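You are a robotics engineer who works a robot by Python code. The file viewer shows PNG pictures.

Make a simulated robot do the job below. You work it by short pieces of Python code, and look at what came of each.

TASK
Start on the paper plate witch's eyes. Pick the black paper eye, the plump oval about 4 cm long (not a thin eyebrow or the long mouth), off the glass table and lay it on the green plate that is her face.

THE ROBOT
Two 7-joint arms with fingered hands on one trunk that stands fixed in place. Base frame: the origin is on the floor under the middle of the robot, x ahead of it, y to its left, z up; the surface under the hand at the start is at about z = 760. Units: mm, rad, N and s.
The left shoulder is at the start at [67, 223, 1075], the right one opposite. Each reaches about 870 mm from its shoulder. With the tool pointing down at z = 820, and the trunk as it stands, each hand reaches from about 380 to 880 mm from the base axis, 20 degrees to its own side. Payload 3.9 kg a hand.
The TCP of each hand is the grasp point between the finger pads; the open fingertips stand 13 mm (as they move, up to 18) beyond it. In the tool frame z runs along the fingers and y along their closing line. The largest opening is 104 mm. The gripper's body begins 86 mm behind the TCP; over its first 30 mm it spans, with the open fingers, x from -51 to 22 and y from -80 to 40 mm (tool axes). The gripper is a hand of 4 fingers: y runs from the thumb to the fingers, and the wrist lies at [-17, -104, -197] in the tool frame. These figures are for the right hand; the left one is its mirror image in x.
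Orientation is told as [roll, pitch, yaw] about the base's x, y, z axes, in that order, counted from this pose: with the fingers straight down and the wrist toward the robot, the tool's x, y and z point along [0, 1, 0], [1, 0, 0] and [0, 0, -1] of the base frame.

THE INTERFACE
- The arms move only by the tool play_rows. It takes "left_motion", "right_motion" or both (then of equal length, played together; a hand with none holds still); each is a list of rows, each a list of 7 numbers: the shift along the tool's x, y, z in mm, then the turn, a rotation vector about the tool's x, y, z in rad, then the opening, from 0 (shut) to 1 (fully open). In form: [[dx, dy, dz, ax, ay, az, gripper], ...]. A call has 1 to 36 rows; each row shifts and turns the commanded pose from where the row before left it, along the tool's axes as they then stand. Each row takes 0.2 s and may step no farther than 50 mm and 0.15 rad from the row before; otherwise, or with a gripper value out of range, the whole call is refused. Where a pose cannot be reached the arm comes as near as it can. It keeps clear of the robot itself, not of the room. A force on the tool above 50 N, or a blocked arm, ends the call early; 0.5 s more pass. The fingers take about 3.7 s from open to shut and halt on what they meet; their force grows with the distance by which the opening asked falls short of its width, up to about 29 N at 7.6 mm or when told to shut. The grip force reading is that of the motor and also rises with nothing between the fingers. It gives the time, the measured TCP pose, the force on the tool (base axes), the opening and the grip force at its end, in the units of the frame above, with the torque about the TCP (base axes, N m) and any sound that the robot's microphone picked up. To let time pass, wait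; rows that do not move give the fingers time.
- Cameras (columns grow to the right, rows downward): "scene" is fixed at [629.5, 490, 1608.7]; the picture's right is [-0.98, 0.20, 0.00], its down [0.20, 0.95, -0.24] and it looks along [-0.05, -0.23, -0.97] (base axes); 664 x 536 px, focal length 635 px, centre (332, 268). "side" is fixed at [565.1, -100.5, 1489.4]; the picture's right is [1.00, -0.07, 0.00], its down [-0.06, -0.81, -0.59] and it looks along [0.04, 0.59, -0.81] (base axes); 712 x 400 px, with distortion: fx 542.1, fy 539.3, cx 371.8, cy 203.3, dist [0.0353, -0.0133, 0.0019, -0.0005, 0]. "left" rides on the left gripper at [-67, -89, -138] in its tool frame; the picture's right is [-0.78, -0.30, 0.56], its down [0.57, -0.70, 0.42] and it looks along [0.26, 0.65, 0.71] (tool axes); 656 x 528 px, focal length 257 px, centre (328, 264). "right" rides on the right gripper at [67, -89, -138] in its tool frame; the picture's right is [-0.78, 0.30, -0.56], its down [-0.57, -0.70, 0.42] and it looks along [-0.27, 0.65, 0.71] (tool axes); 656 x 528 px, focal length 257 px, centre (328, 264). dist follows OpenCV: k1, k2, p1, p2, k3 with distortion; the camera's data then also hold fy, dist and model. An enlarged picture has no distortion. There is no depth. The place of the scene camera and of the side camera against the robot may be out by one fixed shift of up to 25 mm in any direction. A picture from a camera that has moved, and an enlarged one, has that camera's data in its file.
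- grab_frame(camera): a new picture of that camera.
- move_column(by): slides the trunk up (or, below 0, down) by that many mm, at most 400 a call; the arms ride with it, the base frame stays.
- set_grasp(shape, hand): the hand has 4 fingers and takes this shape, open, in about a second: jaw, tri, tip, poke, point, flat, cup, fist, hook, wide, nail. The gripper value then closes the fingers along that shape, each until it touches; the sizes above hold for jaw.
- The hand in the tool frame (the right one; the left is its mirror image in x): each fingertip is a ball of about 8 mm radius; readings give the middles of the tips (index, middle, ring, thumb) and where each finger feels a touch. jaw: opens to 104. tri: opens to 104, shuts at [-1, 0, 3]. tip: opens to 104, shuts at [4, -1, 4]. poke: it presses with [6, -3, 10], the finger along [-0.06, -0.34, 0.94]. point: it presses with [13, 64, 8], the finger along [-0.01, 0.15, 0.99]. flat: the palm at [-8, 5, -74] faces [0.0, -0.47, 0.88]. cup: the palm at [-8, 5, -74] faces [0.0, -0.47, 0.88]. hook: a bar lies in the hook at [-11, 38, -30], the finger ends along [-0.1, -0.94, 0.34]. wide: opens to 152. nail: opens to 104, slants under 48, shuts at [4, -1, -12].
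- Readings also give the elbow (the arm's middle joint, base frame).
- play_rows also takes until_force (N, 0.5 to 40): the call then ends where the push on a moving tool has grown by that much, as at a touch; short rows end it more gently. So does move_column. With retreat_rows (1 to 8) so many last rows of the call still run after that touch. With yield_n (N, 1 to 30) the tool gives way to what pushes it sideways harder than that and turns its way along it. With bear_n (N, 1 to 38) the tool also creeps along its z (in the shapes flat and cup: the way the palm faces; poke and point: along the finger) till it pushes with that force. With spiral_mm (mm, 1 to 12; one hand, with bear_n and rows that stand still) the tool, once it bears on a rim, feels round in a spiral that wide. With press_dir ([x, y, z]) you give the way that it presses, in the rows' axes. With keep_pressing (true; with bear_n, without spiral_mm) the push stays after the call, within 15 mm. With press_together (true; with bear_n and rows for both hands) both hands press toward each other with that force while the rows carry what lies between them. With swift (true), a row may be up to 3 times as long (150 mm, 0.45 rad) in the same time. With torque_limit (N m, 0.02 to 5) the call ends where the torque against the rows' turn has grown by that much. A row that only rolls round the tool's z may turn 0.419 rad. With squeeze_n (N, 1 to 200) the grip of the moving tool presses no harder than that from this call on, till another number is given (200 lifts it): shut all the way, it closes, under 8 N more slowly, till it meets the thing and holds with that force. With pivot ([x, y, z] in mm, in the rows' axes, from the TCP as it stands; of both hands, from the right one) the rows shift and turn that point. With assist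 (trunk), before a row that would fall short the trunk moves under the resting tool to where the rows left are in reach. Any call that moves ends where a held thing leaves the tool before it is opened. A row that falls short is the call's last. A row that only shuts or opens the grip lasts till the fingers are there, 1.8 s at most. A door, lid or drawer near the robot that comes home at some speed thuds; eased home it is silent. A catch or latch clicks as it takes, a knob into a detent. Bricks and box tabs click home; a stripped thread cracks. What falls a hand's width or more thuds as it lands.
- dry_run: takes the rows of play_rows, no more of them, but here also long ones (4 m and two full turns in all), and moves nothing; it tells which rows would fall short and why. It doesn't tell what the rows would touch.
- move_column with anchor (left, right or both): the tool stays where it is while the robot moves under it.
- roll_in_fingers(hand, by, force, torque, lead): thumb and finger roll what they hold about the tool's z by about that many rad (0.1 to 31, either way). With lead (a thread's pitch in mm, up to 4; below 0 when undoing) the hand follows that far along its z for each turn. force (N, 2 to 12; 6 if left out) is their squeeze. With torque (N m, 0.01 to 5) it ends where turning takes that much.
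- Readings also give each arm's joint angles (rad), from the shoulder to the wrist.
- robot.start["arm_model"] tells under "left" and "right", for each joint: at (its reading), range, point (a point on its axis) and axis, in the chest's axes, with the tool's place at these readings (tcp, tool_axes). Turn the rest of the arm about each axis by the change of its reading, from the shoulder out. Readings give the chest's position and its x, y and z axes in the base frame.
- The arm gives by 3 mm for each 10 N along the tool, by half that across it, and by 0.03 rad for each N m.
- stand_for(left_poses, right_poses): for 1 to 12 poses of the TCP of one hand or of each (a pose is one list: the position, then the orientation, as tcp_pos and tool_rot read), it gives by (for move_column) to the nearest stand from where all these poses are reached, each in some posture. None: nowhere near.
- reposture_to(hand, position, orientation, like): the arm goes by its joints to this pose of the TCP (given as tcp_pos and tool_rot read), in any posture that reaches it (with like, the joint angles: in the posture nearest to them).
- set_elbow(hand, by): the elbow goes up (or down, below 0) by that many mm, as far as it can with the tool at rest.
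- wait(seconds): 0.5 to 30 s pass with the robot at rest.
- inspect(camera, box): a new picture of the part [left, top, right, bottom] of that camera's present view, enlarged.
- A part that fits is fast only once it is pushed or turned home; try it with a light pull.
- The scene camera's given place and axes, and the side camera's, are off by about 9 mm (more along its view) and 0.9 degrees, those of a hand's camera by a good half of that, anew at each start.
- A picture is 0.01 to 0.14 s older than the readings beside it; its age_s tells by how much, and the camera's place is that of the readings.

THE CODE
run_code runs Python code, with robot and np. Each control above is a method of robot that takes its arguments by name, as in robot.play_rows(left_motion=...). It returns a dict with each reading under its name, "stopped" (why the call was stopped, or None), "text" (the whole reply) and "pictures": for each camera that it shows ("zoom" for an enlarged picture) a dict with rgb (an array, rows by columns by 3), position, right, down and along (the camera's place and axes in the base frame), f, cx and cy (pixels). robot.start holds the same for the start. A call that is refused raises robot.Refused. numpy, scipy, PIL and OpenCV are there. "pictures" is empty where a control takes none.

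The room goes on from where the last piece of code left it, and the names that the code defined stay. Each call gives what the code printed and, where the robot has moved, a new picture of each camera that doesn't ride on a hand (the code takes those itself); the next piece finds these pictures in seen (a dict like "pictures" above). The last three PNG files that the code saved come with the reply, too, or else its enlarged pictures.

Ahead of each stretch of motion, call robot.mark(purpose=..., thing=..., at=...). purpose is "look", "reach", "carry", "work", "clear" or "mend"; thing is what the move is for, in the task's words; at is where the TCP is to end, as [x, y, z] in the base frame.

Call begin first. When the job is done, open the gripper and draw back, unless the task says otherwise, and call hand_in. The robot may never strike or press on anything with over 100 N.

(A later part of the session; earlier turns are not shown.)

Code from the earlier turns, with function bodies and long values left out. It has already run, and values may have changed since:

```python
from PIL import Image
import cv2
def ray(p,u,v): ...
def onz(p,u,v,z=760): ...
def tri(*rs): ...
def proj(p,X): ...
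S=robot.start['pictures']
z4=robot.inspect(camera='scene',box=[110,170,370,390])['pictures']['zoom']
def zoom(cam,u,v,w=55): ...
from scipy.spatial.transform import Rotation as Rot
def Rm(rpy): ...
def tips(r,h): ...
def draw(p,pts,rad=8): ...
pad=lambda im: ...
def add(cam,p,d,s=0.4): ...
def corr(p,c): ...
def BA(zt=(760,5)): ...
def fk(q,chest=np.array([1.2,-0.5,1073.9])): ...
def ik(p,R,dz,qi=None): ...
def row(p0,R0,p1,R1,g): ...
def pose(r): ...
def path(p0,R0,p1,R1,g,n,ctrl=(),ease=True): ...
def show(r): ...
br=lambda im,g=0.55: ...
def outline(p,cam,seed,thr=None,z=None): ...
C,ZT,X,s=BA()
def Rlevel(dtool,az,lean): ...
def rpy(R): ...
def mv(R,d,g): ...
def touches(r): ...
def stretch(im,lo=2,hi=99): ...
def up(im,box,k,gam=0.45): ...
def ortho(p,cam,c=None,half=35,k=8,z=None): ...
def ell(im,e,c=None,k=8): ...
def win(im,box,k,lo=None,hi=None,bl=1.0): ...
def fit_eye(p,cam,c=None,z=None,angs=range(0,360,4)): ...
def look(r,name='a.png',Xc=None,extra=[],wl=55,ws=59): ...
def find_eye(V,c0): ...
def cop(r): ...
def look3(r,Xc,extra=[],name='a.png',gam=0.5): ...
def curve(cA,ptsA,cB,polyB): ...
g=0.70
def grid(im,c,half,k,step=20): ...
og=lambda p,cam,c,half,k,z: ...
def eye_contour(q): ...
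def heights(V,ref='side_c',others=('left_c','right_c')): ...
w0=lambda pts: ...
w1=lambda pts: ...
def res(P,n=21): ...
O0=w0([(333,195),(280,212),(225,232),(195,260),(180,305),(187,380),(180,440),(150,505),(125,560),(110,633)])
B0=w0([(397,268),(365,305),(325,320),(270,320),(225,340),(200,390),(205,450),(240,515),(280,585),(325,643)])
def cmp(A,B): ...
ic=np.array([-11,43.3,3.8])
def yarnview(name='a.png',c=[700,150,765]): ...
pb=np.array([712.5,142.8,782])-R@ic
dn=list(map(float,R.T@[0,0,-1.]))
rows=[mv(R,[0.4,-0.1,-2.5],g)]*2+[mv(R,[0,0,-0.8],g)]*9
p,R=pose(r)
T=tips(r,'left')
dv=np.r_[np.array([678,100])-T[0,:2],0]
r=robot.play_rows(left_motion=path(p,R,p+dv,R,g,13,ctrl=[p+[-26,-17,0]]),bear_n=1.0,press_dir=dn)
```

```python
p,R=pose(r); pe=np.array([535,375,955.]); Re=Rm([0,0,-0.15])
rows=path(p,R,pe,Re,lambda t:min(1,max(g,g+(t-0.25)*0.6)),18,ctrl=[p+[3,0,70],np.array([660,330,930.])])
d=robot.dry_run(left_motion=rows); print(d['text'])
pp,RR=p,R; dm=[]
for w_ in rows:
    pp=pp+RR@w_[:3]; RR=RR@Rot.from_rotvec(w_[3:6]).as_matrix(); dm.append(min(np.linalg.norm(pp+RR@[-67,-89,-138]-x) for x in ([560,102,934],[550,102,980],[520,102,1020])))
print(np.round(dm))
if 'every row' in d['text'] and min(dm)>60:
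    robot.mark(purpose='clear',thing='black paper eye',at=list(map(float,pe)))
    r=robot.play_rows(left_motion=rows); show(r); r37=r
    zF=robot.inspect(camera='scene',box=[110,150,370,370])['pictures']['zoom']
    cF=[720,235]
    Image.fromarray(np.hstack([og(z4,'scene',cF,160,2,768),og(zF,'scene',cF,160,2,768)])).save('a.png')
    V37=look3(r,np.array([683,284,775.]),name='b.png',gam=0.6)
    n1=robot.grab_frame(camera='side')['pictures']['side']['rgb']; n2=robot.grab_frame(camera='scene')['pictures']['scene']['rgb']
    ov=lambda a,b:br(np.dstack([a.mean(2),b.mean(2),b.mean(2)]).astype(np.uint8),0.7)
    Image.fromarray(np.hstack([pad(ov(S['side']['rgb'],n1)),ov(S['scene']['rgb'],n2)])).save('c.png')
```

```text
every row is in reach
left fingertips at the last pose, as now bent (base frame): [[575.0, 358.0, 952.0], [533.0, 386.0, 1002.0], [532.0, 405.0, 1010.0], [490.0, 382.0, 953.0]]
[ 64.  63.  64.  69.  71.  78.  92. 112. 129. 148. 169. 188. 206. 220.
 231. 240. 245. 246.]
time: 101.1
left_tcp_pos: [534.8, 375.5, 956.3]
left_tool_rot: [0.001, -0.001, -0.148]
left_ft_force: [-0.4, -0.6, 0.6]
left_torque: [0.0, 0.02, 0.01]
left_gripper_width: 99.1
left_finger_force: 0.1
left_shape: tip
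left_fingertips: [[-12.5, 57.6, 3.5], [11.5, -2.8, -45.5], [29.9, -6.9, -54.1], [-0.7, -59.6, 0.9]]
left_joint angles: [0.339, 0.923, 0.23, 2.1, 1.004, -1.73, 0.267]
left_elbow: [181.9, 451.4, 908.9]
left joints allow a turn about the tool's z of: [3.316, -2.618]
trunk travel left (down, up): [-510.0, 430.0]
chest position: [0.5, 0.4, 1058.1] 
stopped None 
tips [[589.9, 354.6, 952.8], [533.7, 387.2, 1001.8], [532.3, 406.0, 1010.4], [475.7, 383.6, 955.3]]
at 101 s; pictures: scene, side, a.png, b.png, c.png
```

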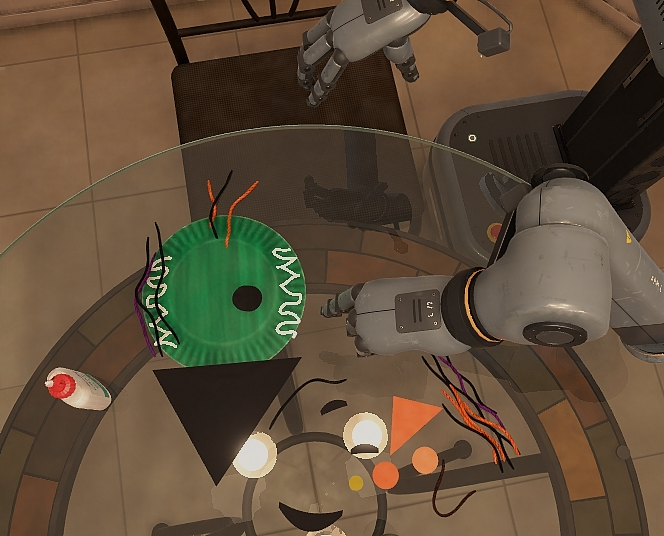

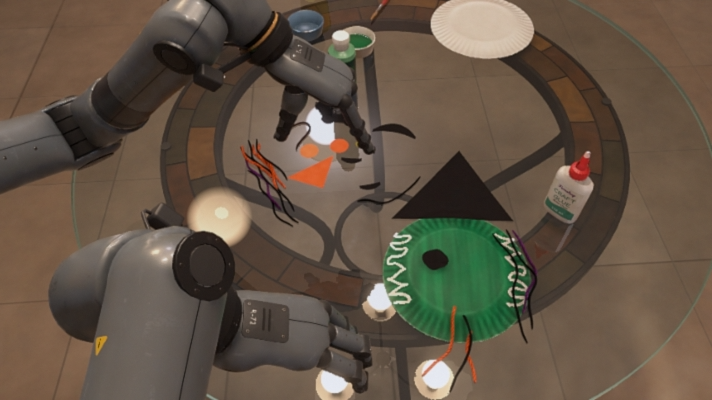

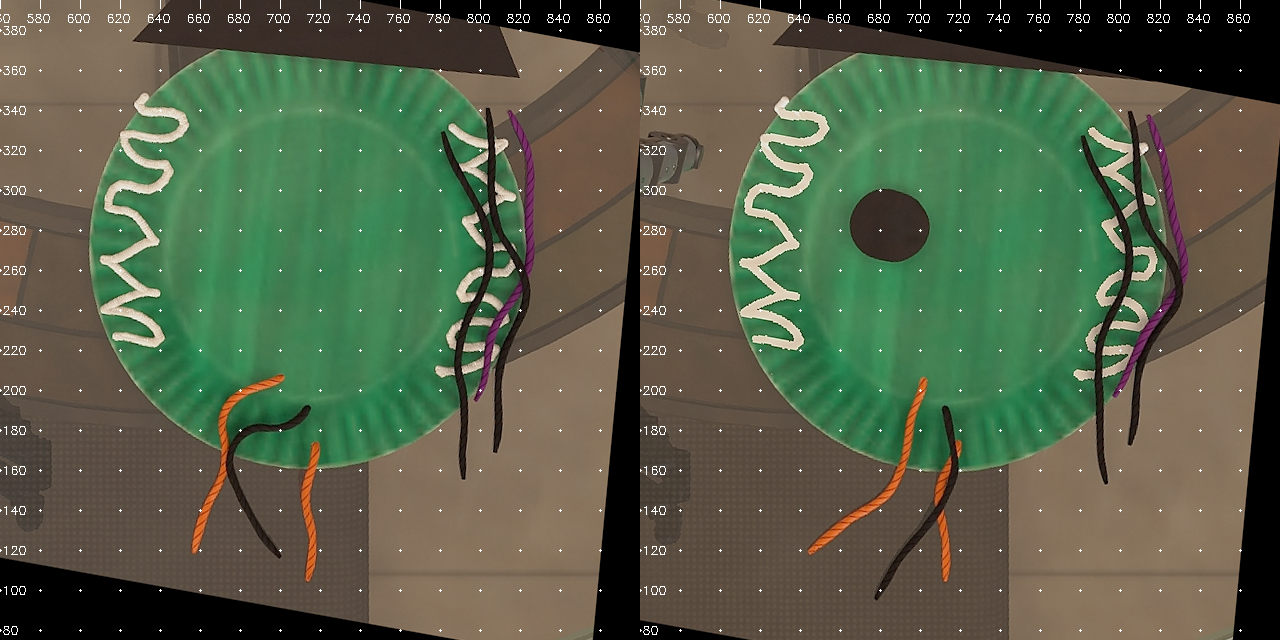

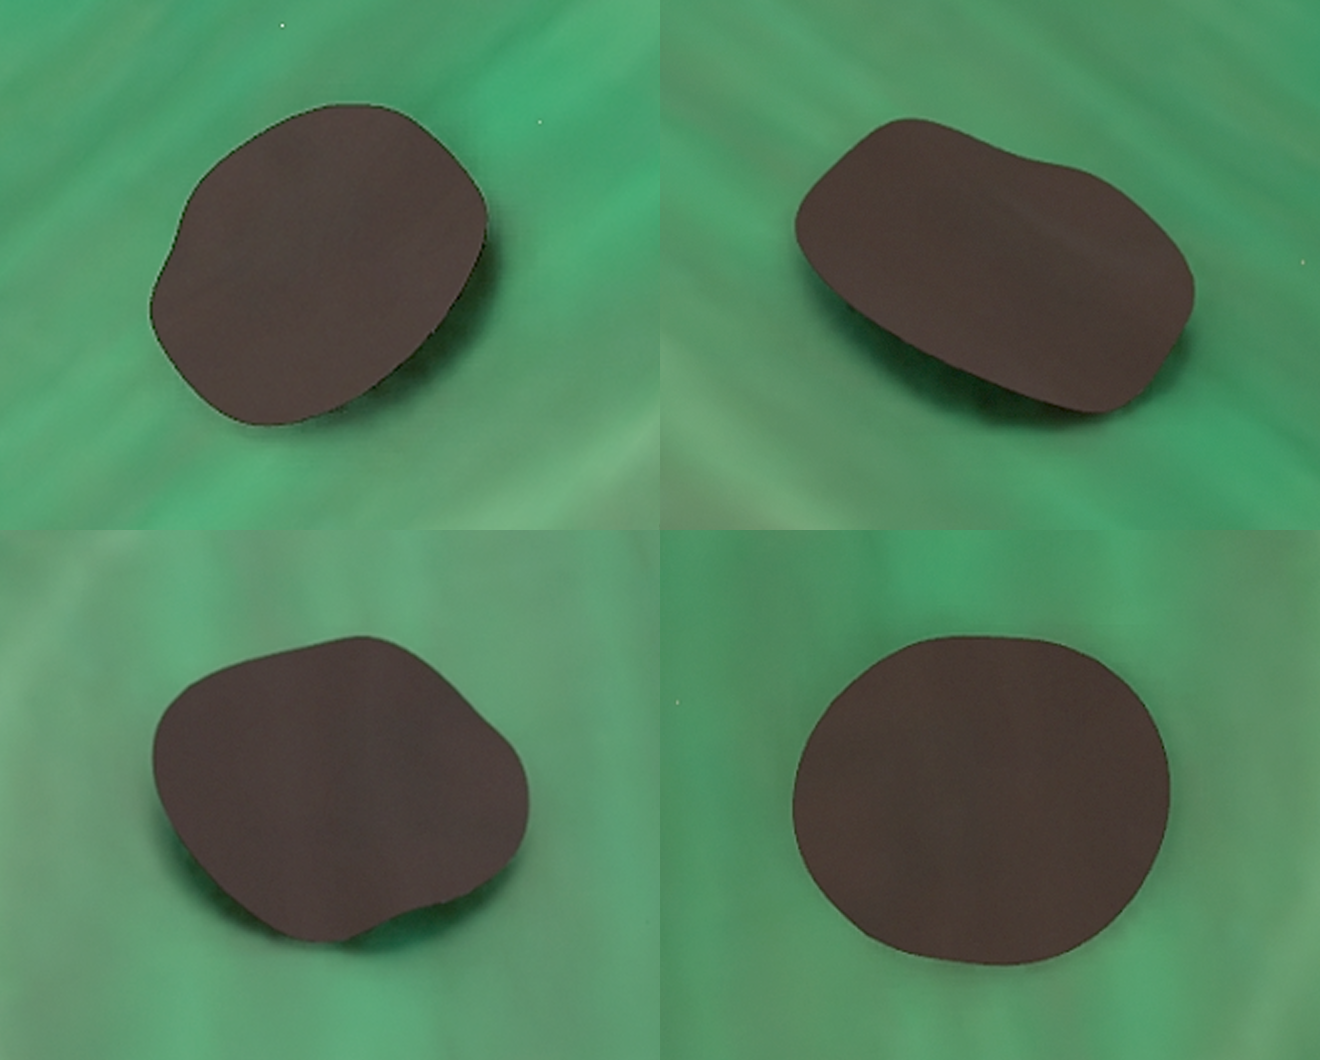

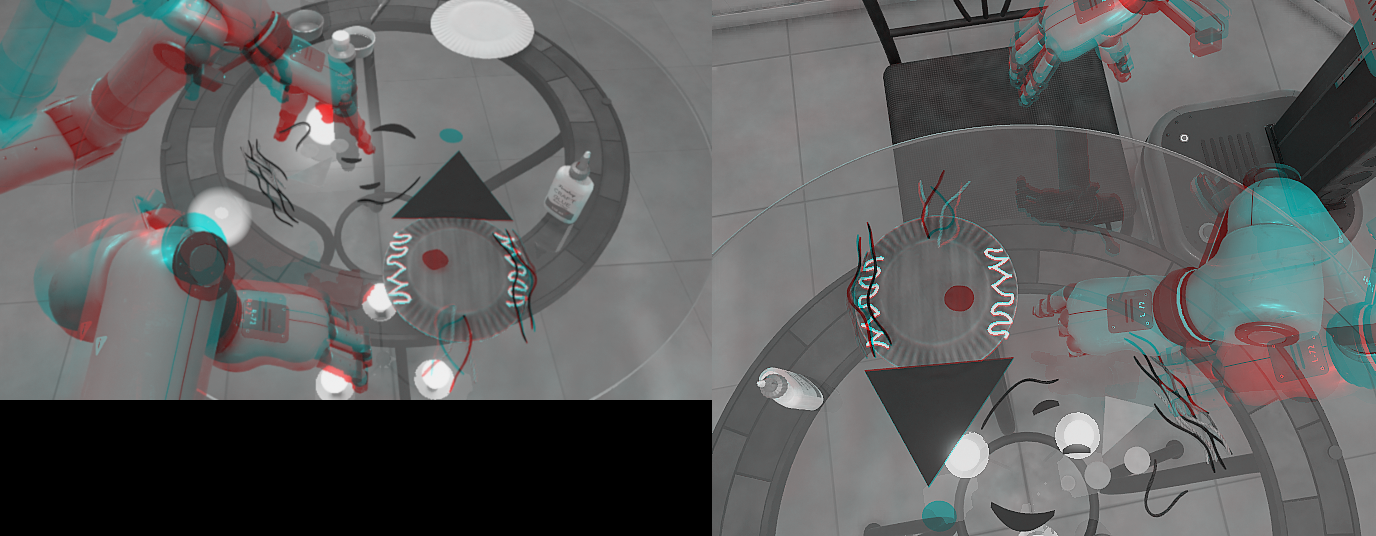

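```python
w2=lambda pts:np.array([[720+(u-960)/2,235-(v-320)/2] for u,v in pts])
cmp(O0,w2([(924,381),(912,415),(903,465),(889,495),(850,518),(810,551)]))
cmp(B0,w2([(945,407),(953,445),(953,475),(938,512),(905,555),(876,599)]))
cn,_=eye_contour(V37['scene_c']); W=np.array([onz(V37['scene_c'],u,v,776)[:2] for u,v in cn],np.float32)
print(cv2.fitEllipse(W),'area share',cv2.contourArea(W)/(np.pi*21.65*18.05),'farthest from plate middle',np.linalg.norm(W-[714,269],axis=1).max())
```

```text
len 109 109 middle moved 12.7 max 27.7 chord -117.0 -124.0
len 108 108 middle moved 22.0 max 42.9 chord -101.0 -110.0
((683.7459716796875, 284.4646301269531), (35.488765716552734, 39.3900146484375), 78.20196533203125) area share 0.8942571191761687 farthest from plate middle 53.28187433241282
at 101 s; pictures: none, as the robot has not moved
```

Request:
hand_in()

```text
Handed in.
```

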